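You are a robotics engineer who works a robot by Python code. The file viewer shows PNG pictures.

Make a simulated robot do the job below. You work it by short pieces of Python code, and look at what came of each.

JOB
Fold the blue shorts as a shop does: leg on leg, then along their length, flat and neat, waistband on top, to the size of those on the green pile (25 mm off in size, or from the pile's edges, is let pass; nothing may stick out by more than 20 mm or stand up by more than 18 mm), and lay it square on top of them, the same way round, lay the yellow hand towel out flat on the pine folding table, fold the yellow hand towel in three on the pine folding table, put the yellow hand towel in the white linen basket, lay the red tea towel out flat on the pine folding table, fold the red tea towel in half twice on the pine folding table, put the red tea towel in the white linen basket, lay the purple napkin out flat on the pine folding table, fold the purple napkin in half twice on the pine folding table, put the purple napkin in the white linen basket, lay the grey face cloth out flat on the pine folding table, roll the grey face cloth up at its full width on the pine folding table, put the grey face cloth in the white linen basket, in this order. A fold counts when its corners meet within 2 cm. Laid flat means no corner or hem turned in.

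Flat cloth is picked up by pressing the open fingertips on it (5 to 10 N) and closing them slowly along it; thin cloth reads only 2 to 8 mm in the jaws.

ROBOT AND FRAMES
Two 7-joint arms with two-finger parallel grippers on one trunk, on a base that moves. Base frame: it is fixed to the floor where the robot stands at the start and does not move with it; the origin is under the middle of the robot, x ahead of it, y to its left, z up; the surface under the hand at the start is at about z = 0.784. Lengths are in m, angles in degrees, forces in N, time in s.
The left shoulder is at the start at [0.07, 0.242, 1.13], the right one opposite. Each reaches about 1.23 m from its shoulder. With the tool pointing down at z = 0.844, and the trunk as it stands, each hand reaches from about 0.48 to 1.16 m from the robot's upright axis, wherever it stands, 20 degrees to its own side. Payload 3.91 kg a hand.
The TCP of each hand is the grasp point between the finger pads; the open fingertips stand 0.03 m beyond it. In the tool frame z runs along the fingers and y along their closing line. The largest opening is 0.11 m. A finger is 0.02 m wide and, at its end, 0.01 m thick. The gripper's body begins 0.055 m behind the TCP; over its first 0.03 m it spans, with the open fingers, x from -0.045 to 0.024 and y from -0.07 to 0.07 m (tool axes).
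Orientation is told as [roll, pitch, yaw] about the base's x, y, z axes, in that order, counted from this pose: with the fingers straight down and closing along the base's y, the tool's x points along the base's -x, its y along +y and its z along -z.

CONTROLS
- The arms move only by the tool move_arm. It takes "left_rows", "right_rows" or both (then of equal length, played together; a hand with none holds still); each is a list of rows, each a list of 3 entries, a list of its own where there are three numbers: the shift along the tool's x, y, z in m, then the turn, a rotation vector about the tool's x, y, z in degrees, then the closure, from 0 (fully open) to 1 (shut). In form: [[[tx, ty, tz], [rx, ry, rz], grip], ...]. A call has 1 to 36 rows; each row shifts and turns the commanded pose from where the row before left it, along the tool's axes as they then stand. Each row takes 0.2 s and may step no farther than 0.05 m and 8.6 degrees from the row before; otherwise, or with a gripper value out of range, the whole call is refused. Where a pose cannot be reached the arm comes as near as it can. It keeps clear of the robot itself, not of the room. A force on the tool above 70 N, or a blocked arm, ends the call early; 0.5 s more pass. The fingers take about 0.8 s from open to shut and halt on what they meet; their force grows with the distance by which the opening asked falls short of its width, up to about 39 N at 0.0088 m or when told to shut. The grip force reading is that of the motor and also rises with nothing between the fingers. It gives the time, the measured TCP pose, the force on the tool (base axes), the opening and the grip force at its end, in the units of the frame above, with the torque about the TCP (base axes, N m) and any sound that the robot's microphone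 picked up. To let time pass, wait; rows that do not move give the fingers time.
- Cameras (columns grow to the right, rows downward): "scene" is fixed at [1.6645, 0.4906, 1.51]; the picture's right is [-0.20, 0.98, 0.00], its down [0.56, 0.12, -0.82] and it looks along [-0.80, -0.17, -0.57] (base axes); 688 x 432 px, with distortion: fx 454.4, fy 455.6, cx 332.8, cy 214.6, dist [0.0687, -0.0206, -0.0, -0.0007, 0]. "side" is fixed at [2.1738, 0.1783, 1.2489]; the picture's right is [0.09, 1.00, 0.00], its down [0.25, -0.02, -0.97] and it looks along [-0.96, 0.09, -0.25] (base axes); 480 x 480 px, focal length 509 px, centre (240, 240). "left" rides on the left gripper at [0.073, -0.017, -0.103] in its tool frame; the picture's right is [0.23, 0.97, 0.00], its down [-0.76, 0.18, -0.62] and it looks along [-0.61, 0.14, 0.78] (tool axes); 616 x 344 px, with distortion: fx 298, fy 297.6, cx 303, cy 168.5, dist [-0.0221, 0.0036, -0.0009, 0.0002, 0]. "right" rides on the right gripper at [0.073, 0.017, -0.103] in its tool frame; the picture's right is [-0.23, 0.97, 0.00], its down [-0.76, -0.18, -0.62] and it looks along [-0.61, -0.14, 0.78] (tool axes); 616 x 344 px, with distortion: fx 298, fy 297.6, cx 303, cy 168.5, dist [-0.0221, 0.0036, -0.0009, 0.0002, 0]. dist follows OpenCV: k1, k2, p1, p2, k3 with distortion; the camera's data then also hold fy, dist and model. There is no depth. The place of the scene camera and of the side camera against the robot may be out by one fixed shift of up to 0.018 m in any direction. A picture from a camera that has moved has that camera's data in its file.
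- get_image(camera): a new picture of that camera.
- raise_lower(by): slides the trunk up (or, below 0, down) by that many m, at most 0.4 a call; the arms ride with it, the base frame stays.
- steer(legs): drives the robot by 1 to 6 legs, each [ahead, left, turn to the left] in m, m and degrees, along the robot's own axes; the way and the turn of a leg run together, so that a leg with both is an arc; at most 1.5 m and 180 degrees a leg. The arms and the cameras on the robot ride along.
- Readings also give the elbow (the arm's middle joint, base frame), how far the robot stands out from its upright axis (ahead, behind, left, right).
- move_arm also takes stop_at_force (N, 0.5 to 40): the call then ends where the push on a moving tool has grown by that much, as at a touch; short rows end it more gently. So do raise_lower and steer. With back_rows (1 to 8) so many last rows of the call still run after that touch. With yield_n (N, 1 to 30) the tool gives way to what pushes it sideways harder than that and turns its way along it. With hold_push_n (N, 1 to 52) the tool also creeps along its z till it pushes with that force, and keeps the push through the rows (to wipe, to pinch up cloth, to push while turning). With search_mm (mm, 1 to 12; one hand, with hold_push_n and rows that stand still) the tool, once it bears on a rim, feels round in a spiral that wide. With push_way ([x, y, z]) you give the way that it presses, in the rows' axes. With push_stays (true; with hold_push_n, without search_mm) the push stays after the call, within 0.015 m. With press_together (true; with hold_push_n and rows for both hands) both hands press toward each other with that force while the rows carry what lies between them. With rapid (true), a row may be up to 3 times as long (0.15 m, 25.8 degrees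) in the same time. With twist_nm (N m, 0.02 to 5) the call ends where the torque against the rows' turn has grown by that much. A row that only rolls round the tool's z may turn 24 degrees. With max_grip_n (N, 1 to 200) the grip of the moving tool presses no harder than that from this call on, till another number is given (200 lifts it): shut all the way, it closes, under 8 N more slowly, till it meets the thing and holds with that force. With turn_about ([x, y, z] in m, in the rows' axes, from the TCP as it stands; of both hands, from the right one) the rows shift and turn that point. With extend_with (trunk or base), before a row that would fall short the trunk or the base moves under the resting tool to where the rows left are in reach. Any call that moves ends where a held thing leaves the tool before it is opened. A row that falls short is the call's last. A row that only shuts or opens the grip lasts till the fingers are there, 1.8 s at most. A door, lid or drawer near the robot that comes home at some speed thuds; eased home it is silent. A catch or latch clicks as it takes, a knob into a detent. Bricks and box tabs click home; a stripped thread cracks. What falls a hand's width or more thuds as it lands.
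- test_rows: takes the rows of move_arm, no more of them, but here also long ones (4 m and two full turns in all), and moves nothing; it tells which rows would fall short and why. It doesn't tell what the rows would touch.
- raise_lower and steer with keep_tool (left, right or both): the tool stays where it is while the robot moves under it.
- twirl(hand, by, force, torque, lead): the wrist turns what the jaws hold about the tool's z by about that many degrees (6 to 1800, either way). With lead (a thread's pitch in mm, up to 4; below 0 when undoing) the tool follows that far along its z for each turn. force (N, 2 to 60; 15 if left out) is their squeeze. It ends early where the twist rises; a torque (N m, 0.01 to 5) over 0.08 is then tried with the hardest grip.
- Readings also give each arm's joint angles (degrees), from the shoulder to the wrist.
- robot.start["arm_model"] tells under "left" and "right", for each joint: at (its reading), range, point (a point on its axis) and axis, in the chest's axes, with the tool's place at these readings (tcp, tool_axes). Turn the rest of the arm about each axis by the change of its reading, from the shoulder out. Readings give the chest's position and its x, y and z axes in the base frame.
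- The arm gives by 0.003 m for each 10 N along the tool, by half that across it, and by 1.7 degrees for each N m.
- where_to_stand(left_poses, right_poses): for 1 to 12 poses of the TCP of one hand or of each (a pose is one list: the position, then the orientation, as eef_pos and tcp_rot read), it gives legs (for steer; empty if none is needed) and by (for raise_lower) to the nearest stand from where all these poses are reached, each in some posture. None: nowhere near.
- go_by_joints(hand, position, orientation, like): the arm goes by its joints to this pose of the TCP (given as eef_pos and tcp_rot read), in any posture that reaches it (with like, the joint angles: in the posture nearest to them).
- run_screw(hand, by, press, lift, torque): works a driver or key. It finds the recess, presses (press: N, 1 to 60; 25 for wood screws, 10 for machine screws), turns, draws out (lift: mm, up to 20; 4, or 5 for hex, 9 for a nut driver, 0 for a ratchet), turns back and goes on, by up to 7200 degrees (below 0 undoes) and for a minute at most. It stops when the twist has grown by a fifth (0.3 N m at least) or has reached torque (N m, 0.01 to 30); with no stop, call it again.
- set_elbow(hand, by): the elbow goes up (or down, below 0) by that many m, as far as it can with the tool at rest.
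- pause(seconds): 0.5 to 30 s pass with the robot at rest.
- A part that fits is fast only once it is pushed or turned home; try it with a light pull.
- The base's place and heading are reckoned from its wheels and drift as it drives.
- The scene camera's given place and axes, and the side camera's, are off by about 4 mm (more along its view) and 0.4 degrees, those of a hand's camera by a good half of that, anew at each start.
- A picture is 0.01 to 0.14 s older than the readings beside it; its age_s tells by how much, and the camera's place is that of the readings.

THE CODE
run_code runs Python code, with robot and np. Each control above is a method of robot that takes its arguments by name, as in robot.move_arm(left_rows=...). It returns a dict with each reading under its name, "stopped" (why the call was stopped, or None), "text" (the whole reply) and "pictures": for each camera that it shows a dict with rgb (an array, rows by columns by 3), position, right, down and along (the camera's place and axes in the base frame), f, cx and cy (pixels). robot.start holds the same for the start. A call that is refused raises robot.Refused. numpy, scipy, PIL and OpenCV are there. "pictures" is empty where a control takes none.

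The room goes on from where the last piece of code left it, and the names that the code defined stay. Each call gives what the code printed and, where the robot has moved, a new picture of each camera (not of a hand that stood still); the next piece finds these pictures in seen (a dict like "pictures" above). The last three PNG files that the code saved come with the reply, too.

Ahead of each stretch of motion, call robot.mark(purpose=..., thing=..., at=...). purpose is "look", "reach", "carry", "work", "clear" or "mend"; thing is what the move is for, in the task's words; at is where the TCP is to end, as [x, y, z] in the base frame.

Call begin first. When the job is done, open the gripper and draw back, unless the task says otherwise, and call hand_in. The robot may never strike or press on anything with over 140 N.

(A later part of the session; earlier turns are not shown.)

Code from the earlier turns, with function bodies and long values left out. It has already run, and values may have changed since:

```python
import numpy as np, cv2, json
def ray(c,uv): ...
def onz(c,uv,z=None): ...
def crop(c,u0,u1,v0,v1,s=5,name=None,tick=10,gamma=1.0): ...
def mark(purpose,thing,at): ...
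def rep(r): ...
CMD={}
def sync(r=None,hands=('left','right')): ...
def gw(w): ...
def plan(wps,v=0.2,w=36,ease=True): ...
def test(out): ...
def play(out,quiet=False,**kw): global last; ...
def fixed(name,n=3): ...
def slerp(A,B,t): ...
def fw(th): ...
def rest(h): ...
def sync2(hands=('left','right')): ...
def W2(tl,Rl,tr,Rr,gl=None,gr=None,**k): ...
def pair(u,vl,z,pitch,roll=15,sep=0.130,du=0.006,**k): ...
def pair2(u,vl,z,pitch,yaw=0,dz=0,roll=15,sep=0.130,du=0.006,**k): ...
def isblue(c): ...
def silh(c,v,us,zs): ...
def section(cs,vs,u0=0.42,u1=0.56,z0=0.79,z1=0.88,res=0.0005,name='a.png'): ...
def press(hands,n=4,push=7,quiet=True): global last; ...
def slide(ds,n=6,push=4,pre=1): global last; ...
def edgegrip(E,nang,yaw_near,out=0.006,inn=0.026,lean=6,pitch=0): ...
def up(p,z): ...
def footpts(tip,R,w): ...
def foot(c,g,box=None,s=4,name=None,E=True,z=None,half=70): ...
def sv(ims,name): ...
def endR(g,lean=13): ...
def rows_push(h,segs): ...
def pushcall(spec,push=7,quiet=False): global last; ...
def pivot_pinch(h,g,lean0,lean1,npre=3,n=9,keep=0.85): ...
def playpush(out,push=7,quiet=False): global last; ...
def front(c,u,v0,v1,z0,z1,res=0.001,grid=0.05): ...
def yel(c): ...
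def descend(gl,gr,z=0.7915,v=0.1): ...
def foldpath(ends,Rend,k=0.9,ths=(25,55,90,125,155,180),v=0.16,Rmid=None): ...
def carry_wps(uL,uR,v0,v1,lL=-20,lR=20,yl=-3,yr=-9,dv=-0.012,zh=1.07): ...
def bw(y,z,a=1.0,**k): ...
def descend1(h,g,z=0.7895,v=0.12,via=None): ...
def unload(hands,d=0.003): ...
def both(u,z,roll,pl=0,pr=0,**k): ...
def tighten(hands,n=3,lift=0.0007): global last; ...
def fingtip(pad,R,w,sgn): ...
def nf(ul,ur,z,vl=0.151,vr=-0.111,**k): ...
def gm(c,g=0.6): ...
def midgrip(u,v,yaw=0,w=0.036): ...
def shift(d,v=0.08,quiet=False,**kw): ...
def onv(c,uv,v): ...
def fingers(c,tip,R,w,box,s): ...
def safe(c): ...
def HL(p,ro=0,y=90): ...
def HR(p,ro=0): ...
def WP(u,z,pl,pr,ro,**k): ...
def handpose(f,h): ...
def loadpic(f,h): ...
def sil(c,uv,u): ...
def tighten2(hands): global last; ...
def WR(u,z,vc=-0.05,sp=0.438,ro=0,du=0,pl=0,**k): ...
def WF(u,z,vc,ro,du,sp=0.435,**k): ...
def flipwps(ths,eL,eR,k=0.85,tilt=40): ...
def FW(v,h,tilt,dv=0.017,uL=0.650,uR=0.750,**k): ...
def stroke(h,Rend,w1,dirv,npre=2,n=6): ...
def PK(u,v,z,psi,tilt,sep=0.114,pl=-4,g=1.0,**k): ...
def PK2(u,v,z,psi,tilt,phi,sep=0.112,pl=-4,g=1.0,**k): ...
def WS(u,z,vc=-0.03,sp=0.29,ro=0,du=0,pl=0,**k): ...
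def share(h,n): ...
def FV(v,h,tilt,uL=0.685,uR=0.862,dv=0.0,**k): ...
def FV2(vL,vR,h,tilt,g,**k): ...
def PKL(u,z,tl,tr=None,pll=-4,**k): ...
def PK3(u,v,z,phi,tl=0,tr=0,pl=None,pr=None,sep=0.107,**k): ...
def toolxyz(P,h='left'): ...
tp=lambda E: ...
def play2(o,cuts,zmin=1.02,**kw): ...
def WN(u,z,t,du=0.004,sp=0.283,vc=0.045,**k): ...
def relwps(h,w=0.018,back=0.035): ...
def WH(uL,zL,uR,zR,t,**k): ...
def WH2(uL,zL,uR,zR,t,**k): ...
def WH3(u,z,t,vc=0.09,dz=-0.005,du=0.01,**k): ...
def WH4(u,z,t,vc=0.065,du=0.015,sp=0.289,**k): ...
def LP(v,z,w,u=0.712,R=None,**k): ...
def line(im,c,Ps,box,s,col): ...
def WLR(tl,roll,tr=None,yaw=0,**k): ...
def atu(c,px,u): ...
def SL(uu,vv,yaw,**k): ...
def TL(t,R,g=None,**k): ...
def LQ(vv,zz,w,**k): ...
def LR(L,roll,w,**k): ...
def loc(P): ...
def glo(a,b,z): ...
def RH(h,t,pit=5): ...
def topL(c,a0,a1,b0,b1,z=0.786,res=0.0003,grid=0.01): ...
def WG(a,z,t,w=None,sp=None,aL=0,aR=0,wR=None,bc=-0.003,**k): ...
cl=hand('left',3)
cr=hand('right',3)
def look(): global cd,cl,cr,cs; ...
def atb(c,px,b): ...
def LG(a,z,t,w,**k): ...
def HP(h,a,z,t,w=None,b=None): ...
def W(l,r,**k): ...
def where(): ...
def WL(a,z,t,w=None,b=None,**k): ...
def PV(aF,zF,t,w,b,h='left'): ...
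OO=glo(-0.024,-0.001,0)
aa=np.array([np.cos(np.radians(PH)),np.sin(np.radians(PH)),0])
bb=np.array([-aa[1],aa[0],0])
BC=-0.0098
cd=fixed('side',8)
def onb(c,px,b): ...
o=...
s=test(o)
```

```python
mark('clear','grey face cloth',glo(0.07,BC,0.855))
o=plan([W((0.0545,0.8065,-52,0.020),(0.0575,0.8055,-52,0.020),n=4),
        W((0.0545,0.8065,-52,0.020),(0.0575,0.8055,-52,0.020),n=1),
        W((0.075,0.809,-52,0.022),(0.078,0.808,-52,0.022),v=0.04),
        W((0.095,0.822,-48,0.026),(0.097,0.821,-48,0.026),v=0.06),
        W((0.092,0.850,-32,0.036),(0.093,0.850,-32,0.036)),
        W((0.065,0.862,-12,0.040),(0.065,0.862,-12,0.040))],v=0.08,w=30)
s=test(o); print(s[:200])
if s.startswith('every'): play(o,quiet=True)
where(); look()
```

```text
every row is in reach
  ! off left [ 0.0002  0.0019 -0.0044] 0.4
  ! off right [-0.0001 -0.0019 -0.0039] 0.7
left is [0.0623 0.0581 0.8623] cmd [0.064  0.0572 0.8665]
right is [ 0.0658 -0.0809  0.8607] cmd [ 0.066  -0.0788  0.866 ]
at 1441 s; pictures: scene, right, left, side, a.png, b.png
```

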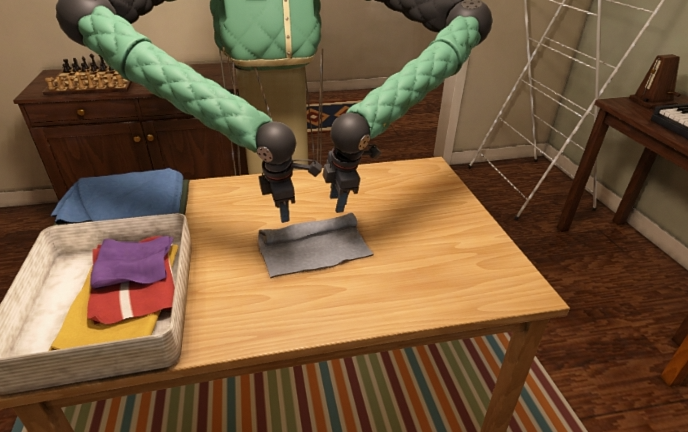

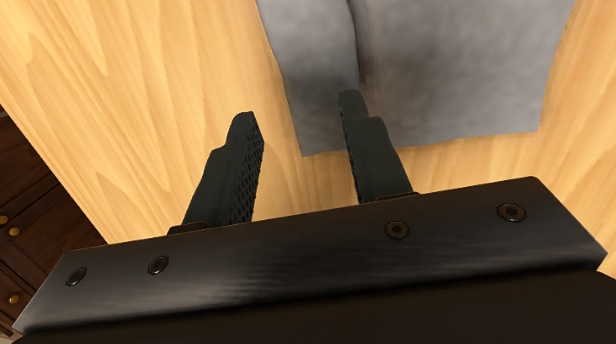

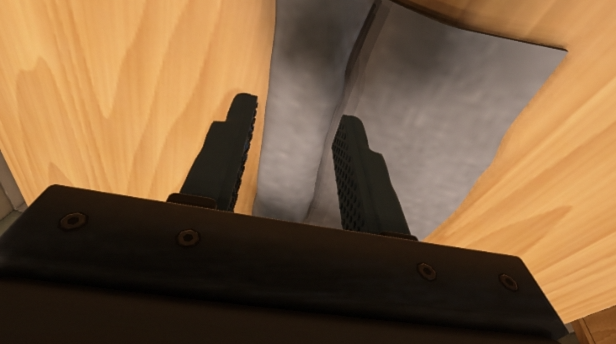

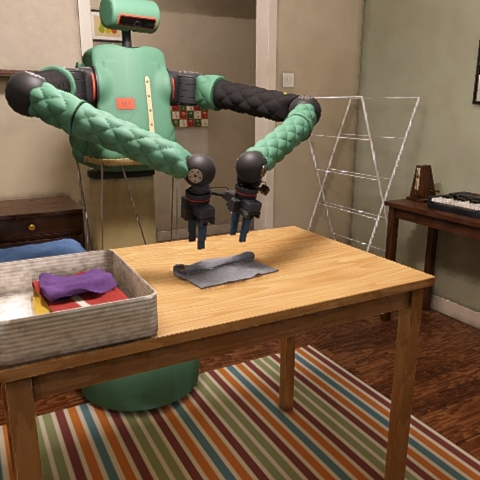

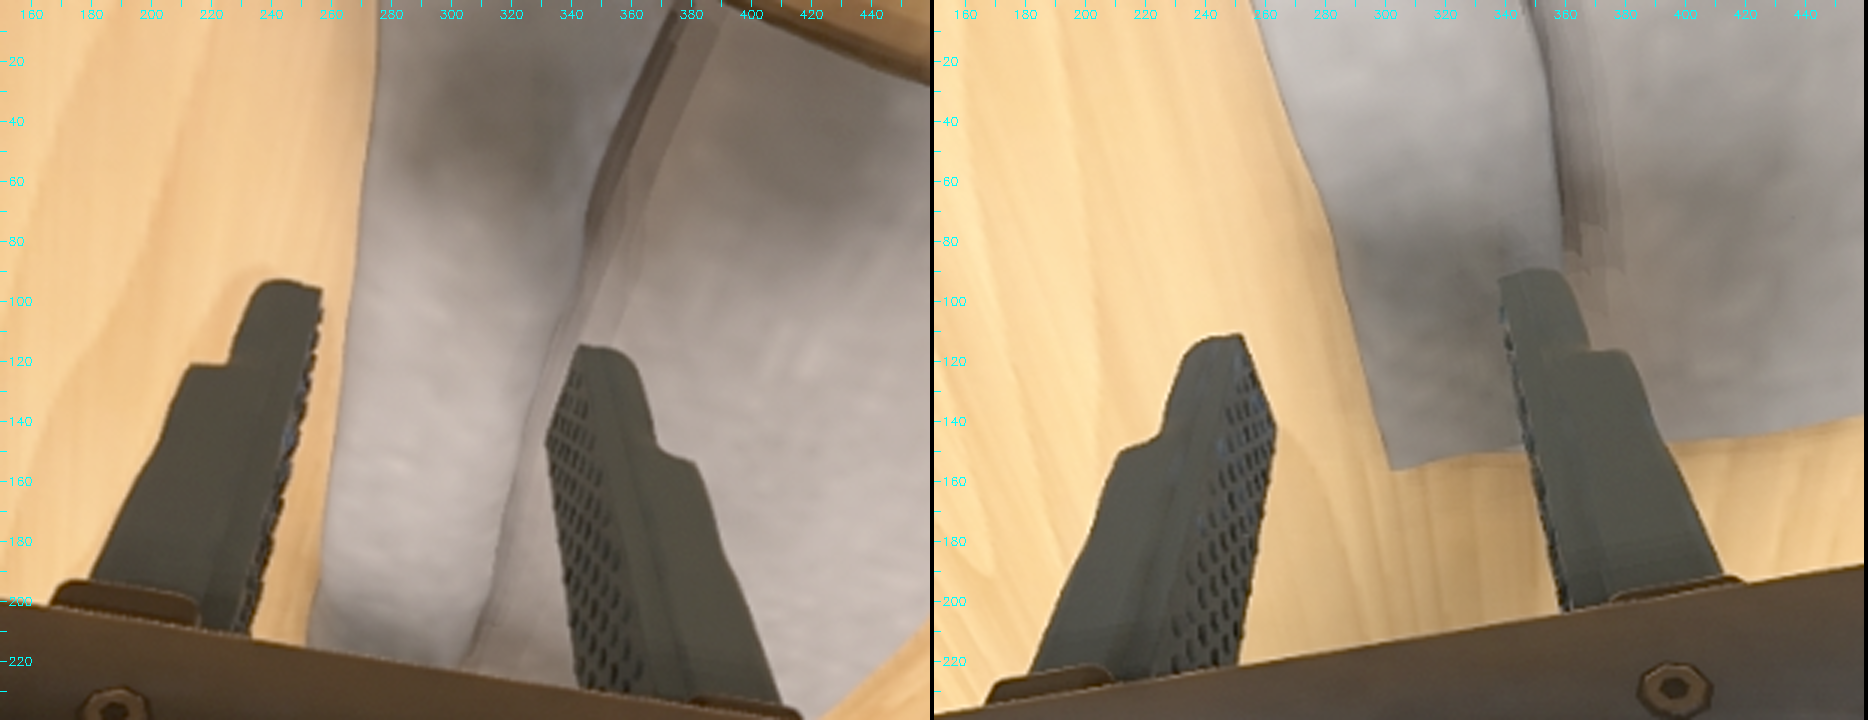

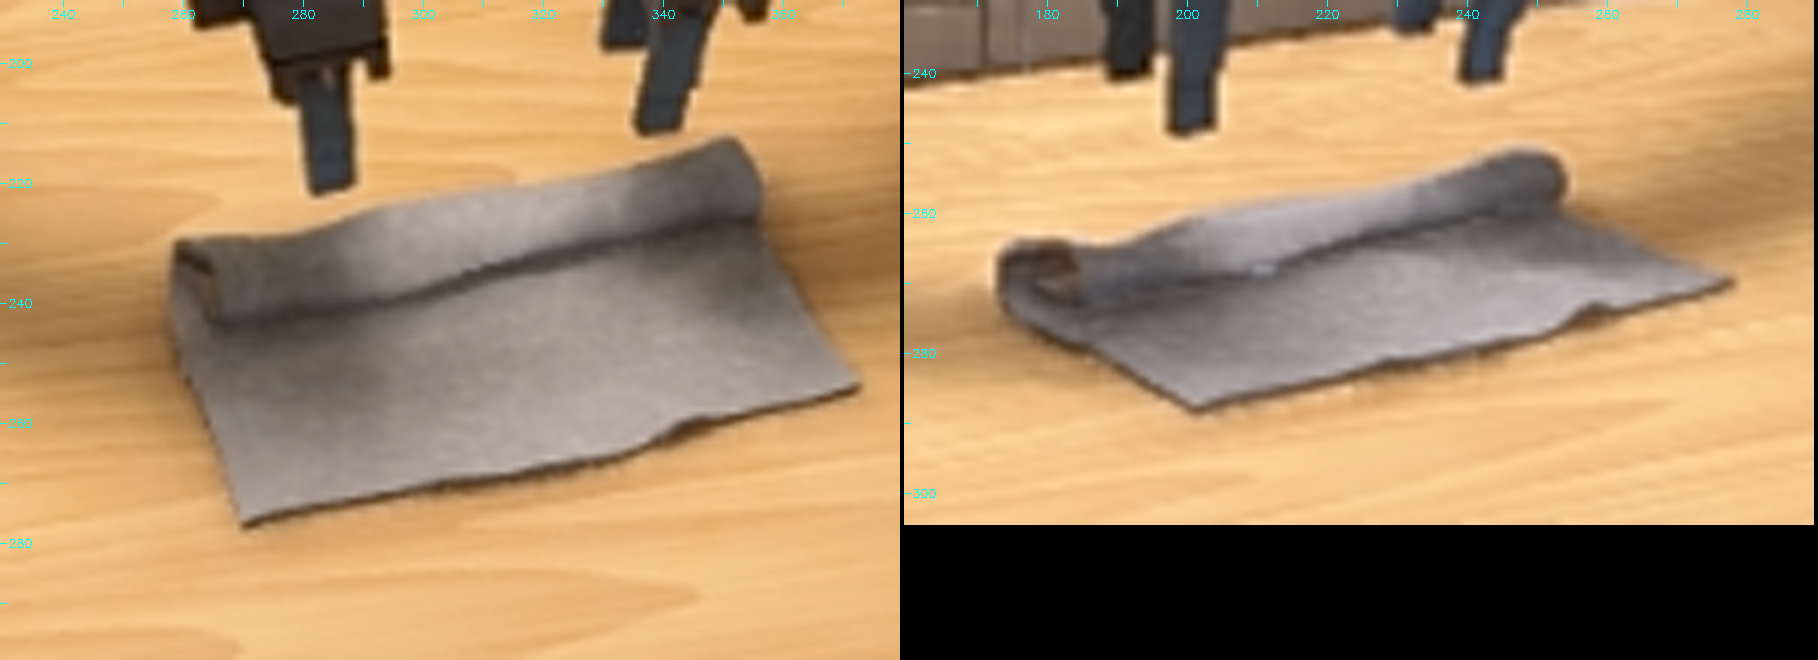

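```python
cs=fixed('scene',8); cd=fixed('side',8)
sv([topL(cl,-0.02,0.22,-0.16,0.14,0.80,res=0.00033),topL(cr,-0.02,0.22,-0.16,0.14,0.80,res=0.00033)],'a.png')
sv([crop(cs,250,290,215,260,20,gamma=0.7,tick=5),crop(cd,165,205,250,295,20,gamma=0.7,tick=5)],'b.png')
sv([crop(cs,330,370,200,245,20,gamma=0.7,tick=5),crop(cd,230,270,235,280,20,gamma=0.7,tick=5)],'c.png')
```

```text
at 1441 s; pictures: a.png, b.png, c.png
```

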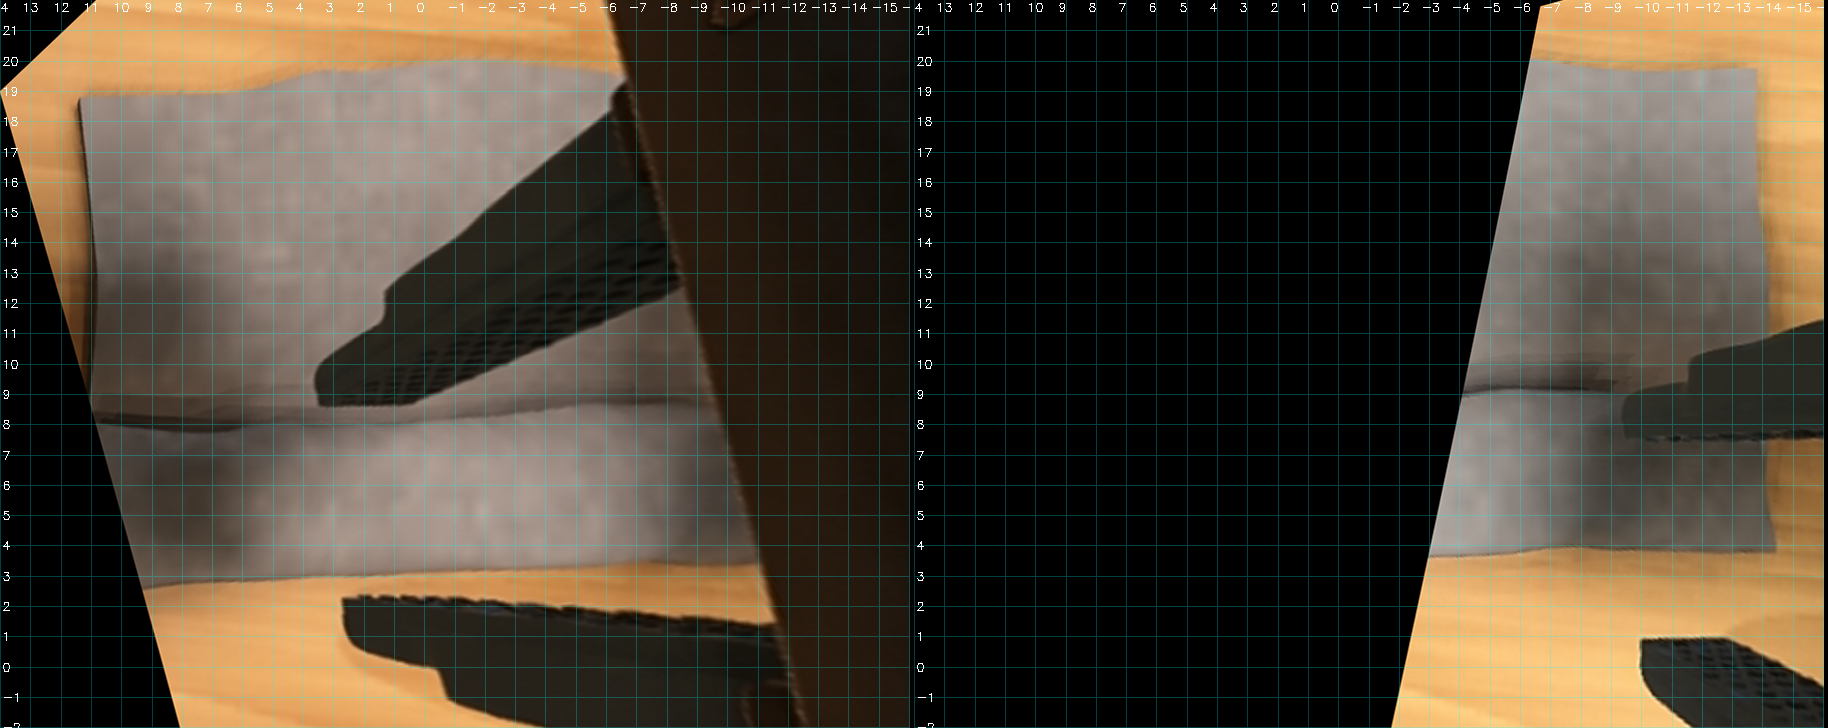

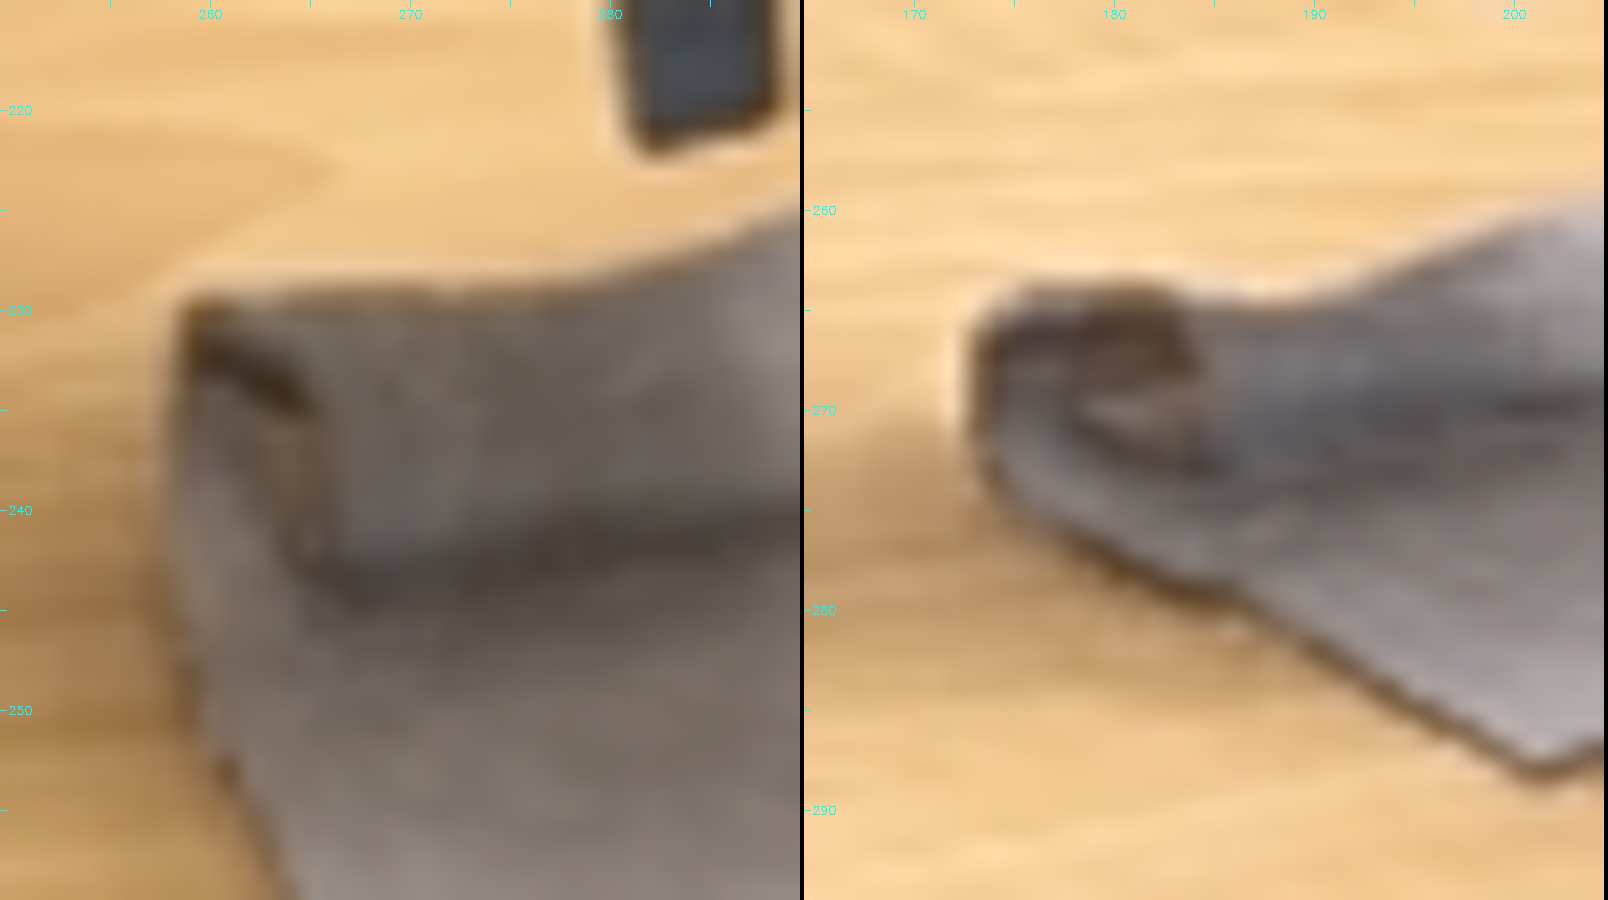

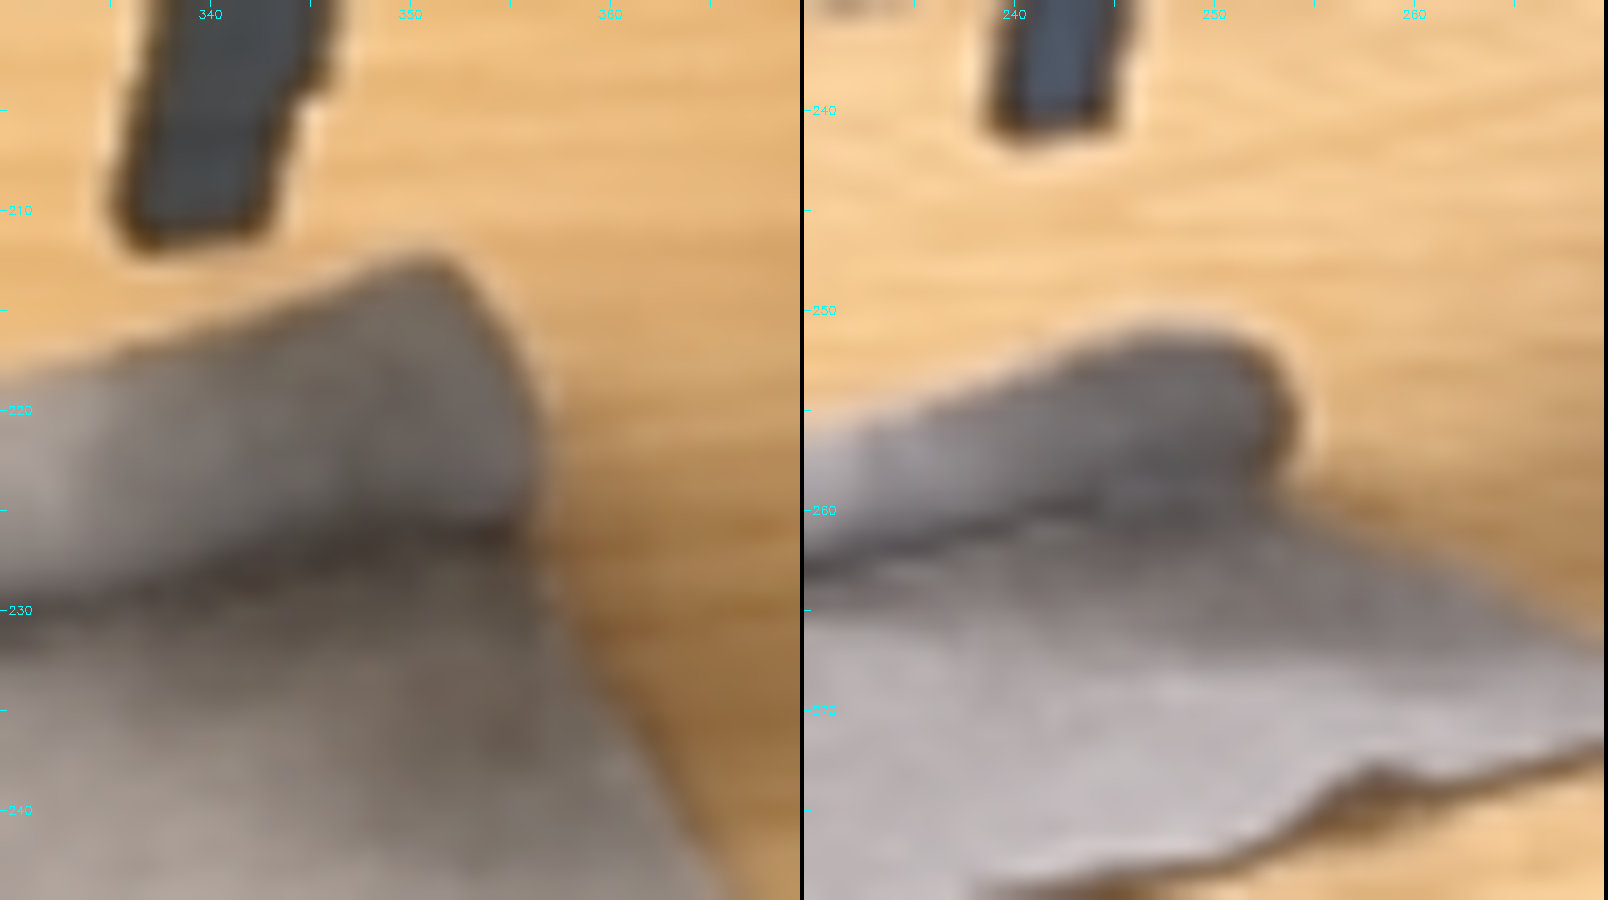

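```python
BC=-0.016
mark('reach','grey face cloth',glo(0.046,BC,0.79))
o=plan([W((0.043,0.835,8,0.038),(0.051,0.835,8,0.038)),W((0.0415,0.812,11,0.038),(0.0505,0.812,11,0.038),v=0.06),W((0.0415,0.797,11,0.038),(0.0505,0.797,11,0.038),v=0.04)],v=0.1,w=30)
s=test(o); print(s[:200])
if s.startswith('every'):
    play(o,quiet=True); where()
    press(['left','right'],n=4,push=8)
where(); look()
```

```text
every row is in reach
  ! off left [ 0.0007  0.0007 -0.0049] 0.4
  ! off right [-0.0012 -0.003  -0.0028] 0.5
left is [0.0406 0.0514 0.7968] cmd [0.0405 0.051  0.8015]
right is [ 0.0502 -0.0884  0.7969] cmd [ 0.0515 -0.085   0.801 ]
[('left', array([0.7517, 0.0092, 0.7907]), array([-0.1,  0.7,  4.5])), ('right', array([ 0.7781, -0.1277,  0.7924]), array([-1.1, -0.4,  3.9]))]
left is [0.0406 0.0517 0.7897] cmd [0.043  0.0524 0.7907]
right is [ 0.052  -0.0864  0.7913] cmd [ 0.0526 -0.0868  0.7924]
at 1444 s; pictures: scene, right, left, side, a.png, b.png
```

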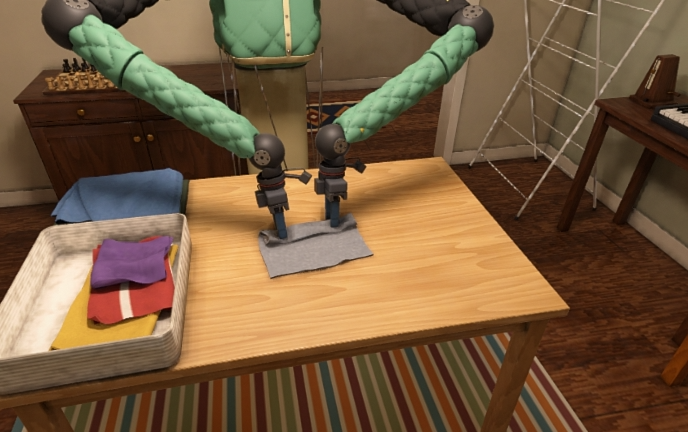

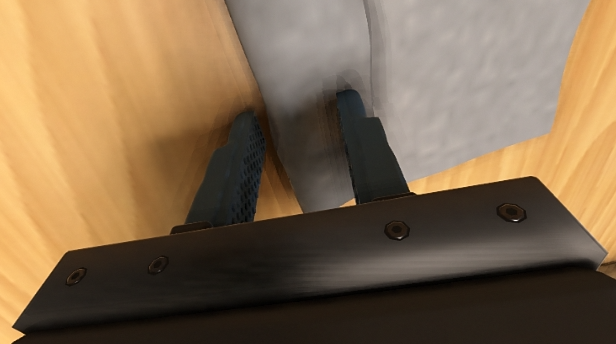

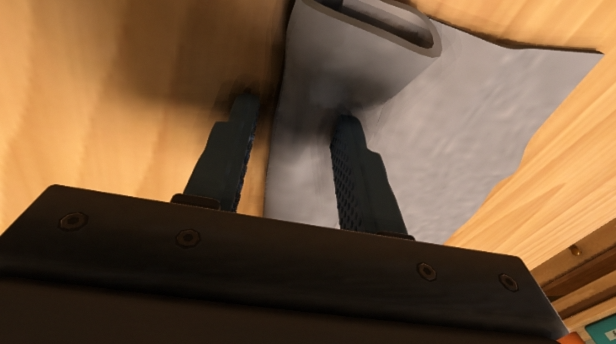

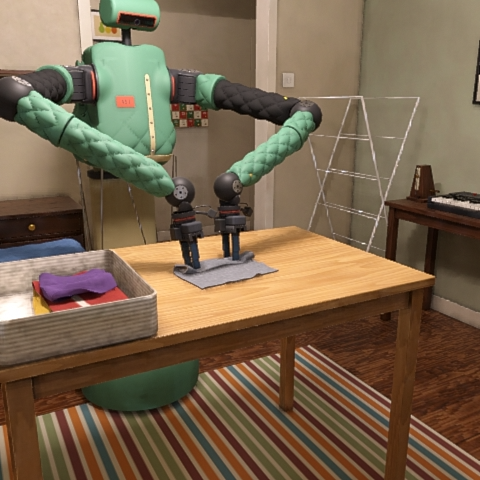

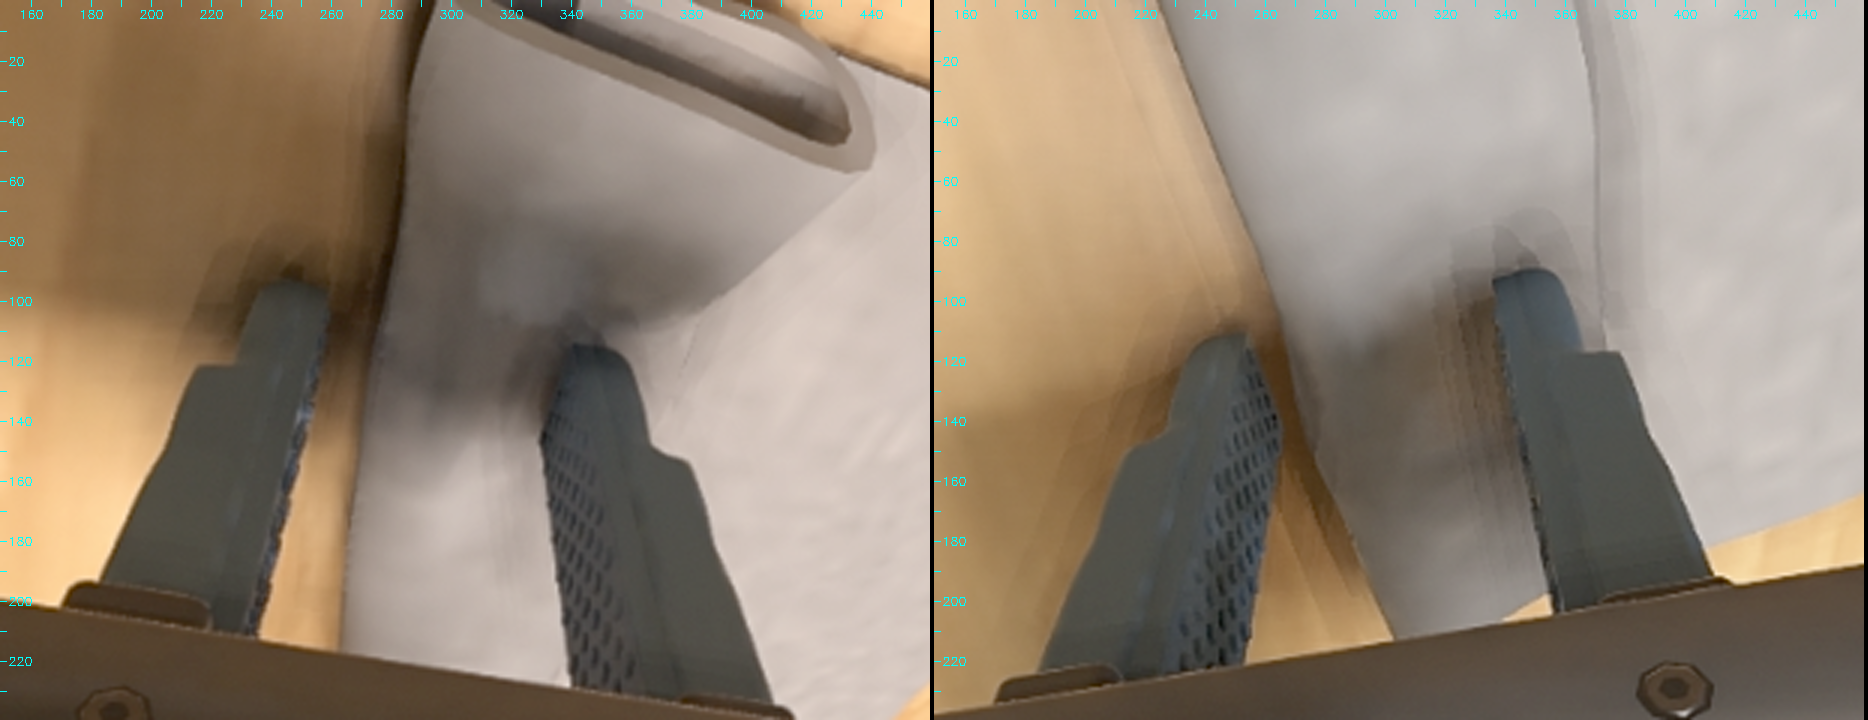

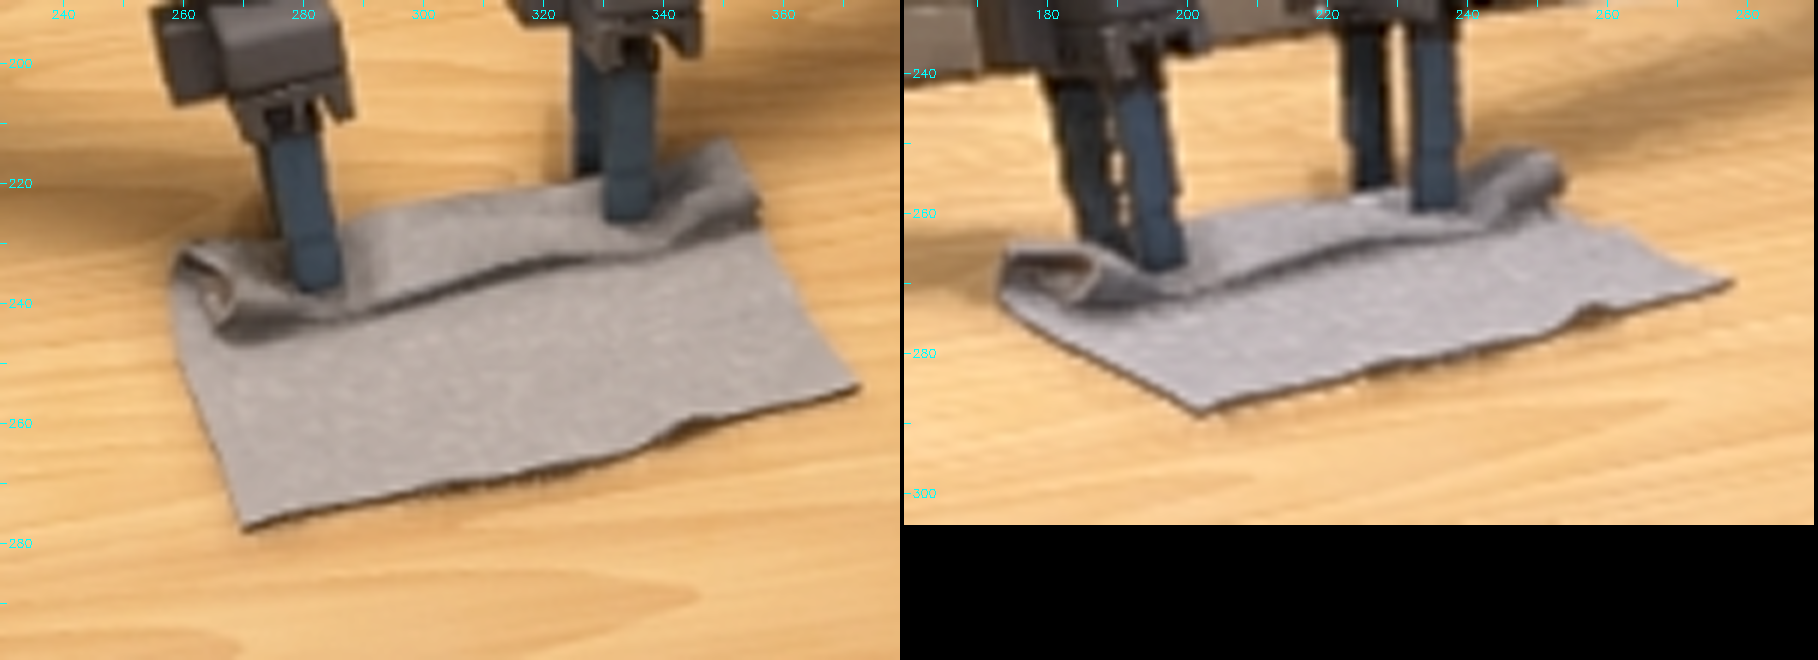

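```python
print([round(share(h,aa),4) for h in ('left','right')])
mark('work','grey face cloth',glo(0.046,BC,0.79))
g0=gw(0.038)
gs=[g0,g0]+list(np.linspace(g0,1,5)[1:])+[1,1]
r=robot.move_arm(**{h+'_rows':[[[0,0,0],[0,0,0],float(g)] for g in gs] for h in ('left','right')},hold_push_n=8); last=r
for h in ('left','right'): CMD[h][2]=1.0
sync(r,['left','right']); rep(r); where(); look()
```

```text
[np.float64(0.0134), np.float64(0.0375)]
t 1447.6 stopped: None
L [0.7458 0.0095 0.8223] ypr [-84.1  -3.8  11.1] F [-1.6 -1.5  9.1] w 0.0062 g 21.7 q [77, 33, -107, 97, 65, -62, -11] elb [0.51 0.43 1.2 ]
R [ 0.7726 -0.13    0.822 ] ypr [-82.1   3.7  10.9] F [-0.6  1.5  7.6] w 0.0079 g 20.5 q [85, 27, -117, 92, -106, 52, -24] elb [ 0.55 -0.53  1.25]
chest [-0.022 -0.077  1.314]
  > left joints allow a turn about the tool's z of: [170.0, -240.0]
  > right joints allow a turn about the tool's z of: [240.0, -150.0]
  > stops so far: 2
left is [0.0399 0.0505 0.7919] cmd [0.043  0.0513 0.7929]
right is [ 0.0535 -0.0854  0.7927] cmd [ 0.0525 -0.0864  0.7926]
at 1448 s; pictures: scene, right, left, side, a.png, b.png
```

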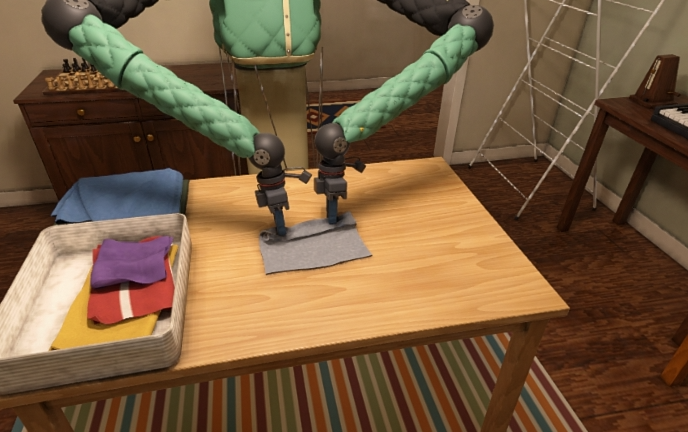

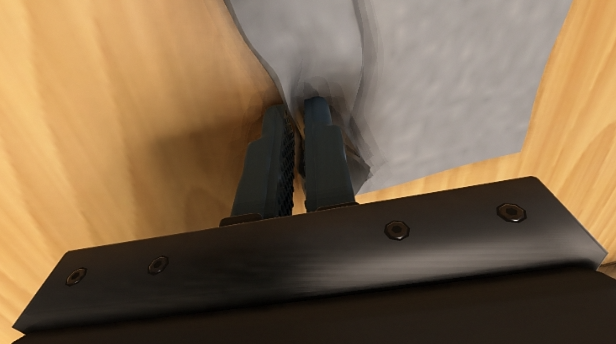

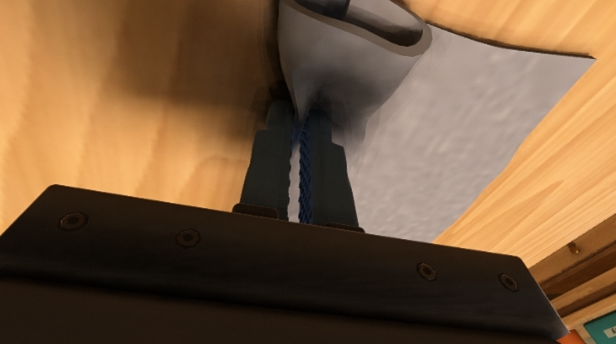

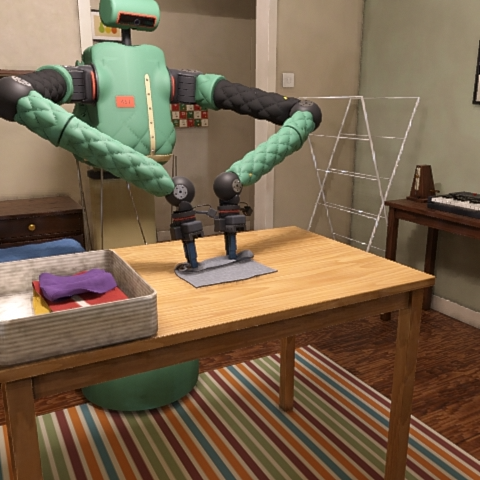

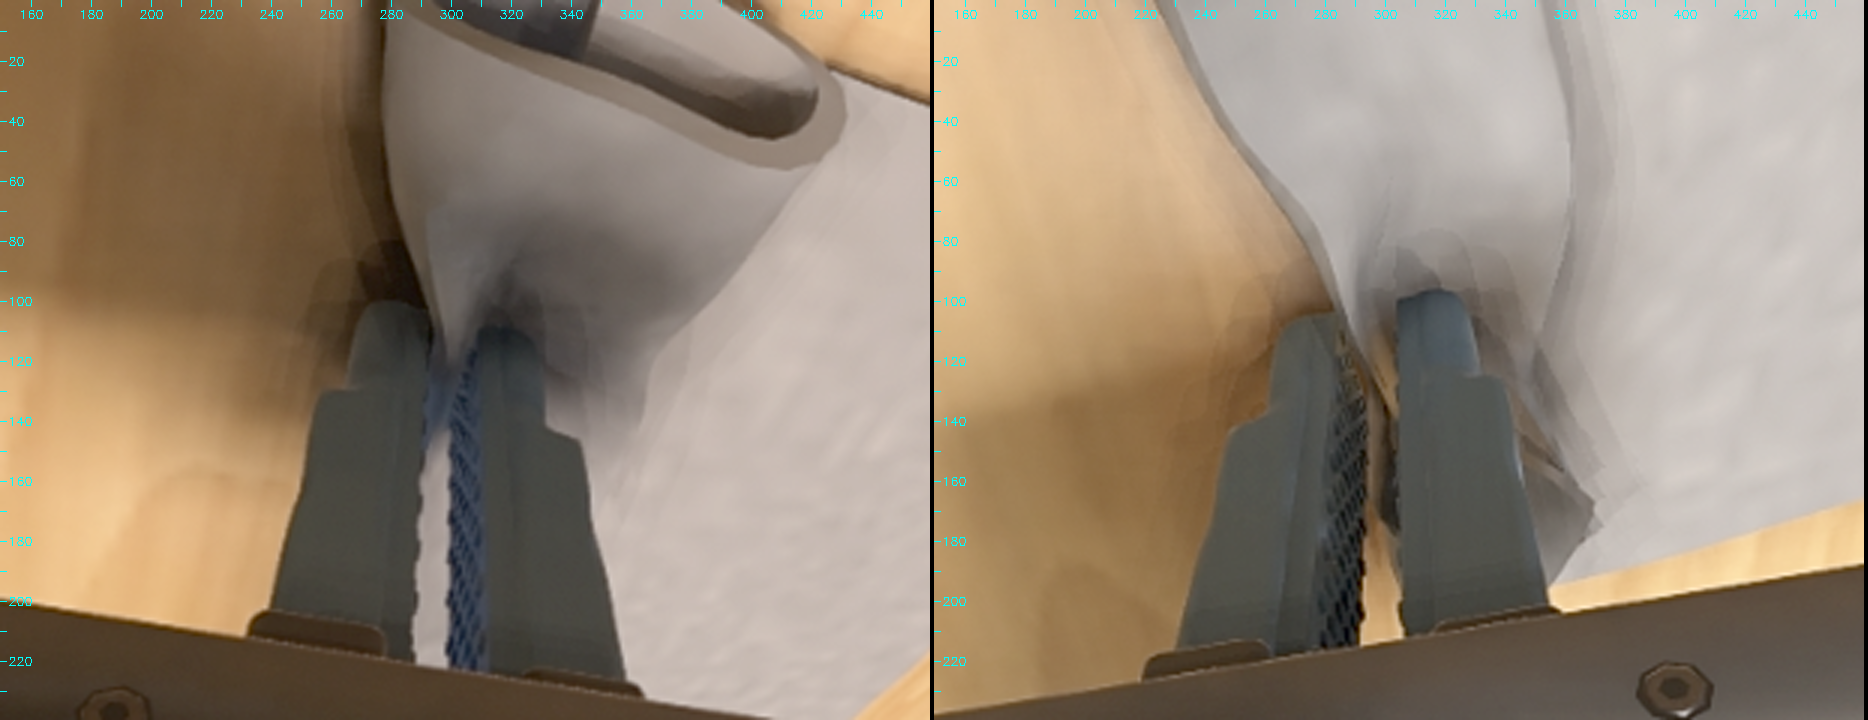

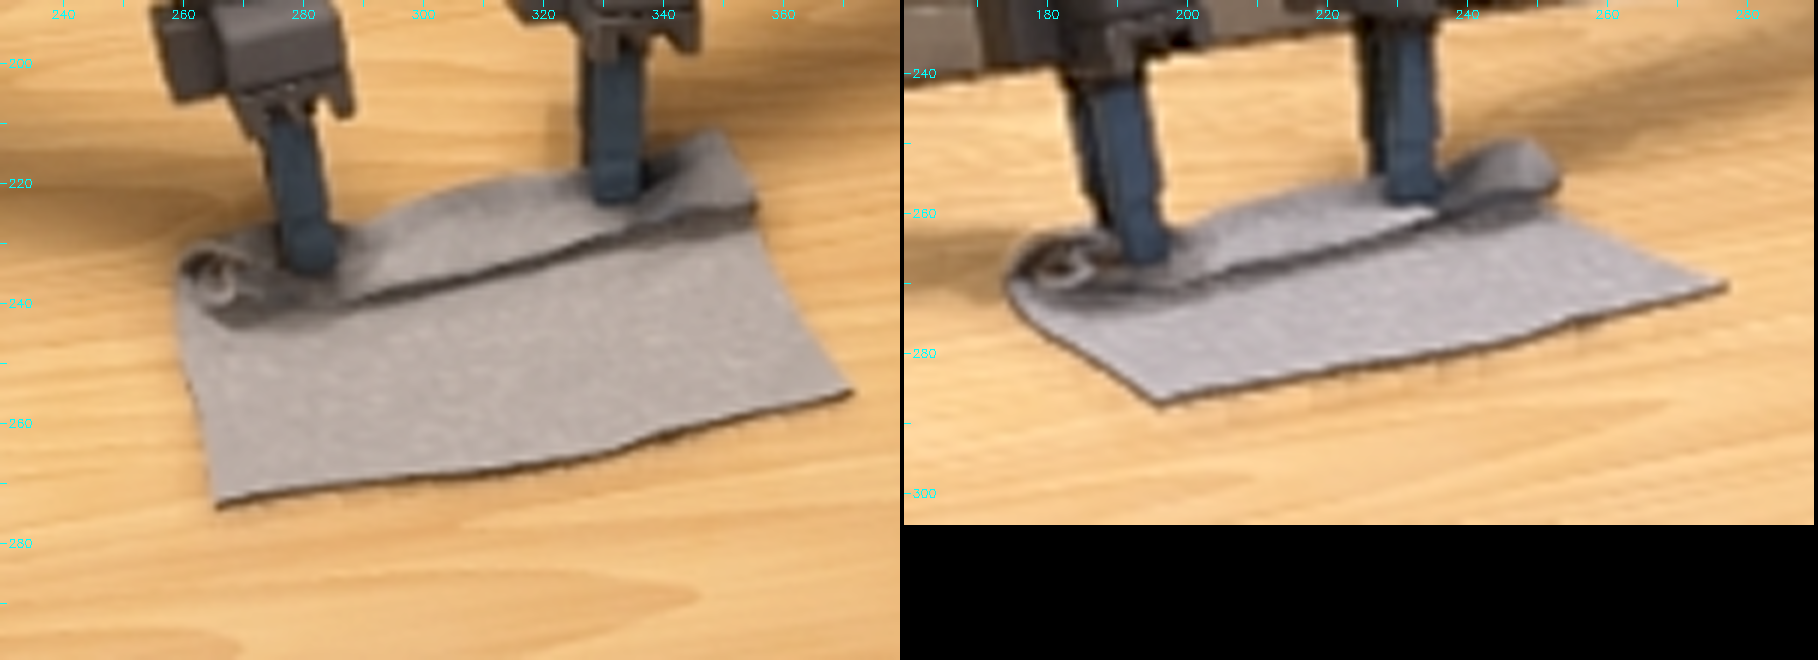

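```python
sync2()
for a_,t_ in ((0.12,-52),(0.12,-45),(0.15,-45),(0.17,-40),(0.17,-30),(0.19,-30)):
    o=plan([W((0.05,0.83,0),(0.06,0.83,0)),W((a_,0.803,t_),(a_+0.008,0.803,t_))],v=0.1,w=30)
    print(a_,t_,test(o)[:120])
mark('work','grey face cloth',glo(0.055,BC,0.825))
o=plan([W((0.041,0.805,9),(0.053,0.805,9)),W((0.047,0.818,0),(0.058,0.818,0)),W((0.058,0.826,-12),(0.068,0.826,-12))],v=0.04,w=20)
s=test(o); print(s[:200])
if s.startswith('every'): play(o)
where(); look()
```

```text
0.12 -52 right hand would fall short: row 12 (row 12: joint 6 at its end (1 is at the shoulder); short by 0.009 m and 3.0 degrees
0.12 -45 every row is in reach
0.15 -45 right hand would fall short: row 10, 11 (row 10: the arm is stretched; short by 0.003 m and 1.0 degrees; the last pose i
0.17 -40 right hand would fall short: row 11 (row 11: the arm is stretched; short by 0.015 m and 2.0 degrees; the last pose is in
0.17 -30 every row is in reach
0.19 -30 right hand would fall short: row 12 (row 12: the arm is stretched; short by 0.007 m and 1.0 degrees; the last pose is in
every row is in reach
t 1449.9 stopped: None
L [0.7755 0.0154 0.8581] ypr [-82.1  -4.  -12.2] F [-0.1  0.7 -0.4] w 0.0043 g 39.0 q [78, 30, -102, 84, 94, -74, -30] elb [0.53 0.41 1.2 ]
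R [ 0.8    -0.1259  0.8551] ypr [-84.3   3.9 -12.3] F [-0.2  0.2 -0.2] w 0.0064 g 14.9 q [85, 22, -113, 78, -77, 70, -44] elb [ 0.57 -0.49  1.25]
chest [-0.02  -0.077  1.311]
  > left joints allow a turn about the tool's z of: [140.0, -200.0]
  > right joints allow a turn about the tool's z of: [230.0, -120.0]
  > stops so far: 2
  ! off left [ 0.0039  0.003  -0.0017] 0.2
  ! off right [-0.0006 -0.0006 -0.0042] 0.5
left is [0.0599 0.0524 0.8276] cmd [0.057  0.051  0.8305]
right is [ 0.0679 -0.0857  0.8256] cmd [ 0.069 -0.085  0.83 ]
at 1450 s; pictures: scene, right, left, side, a.png, b.png
```

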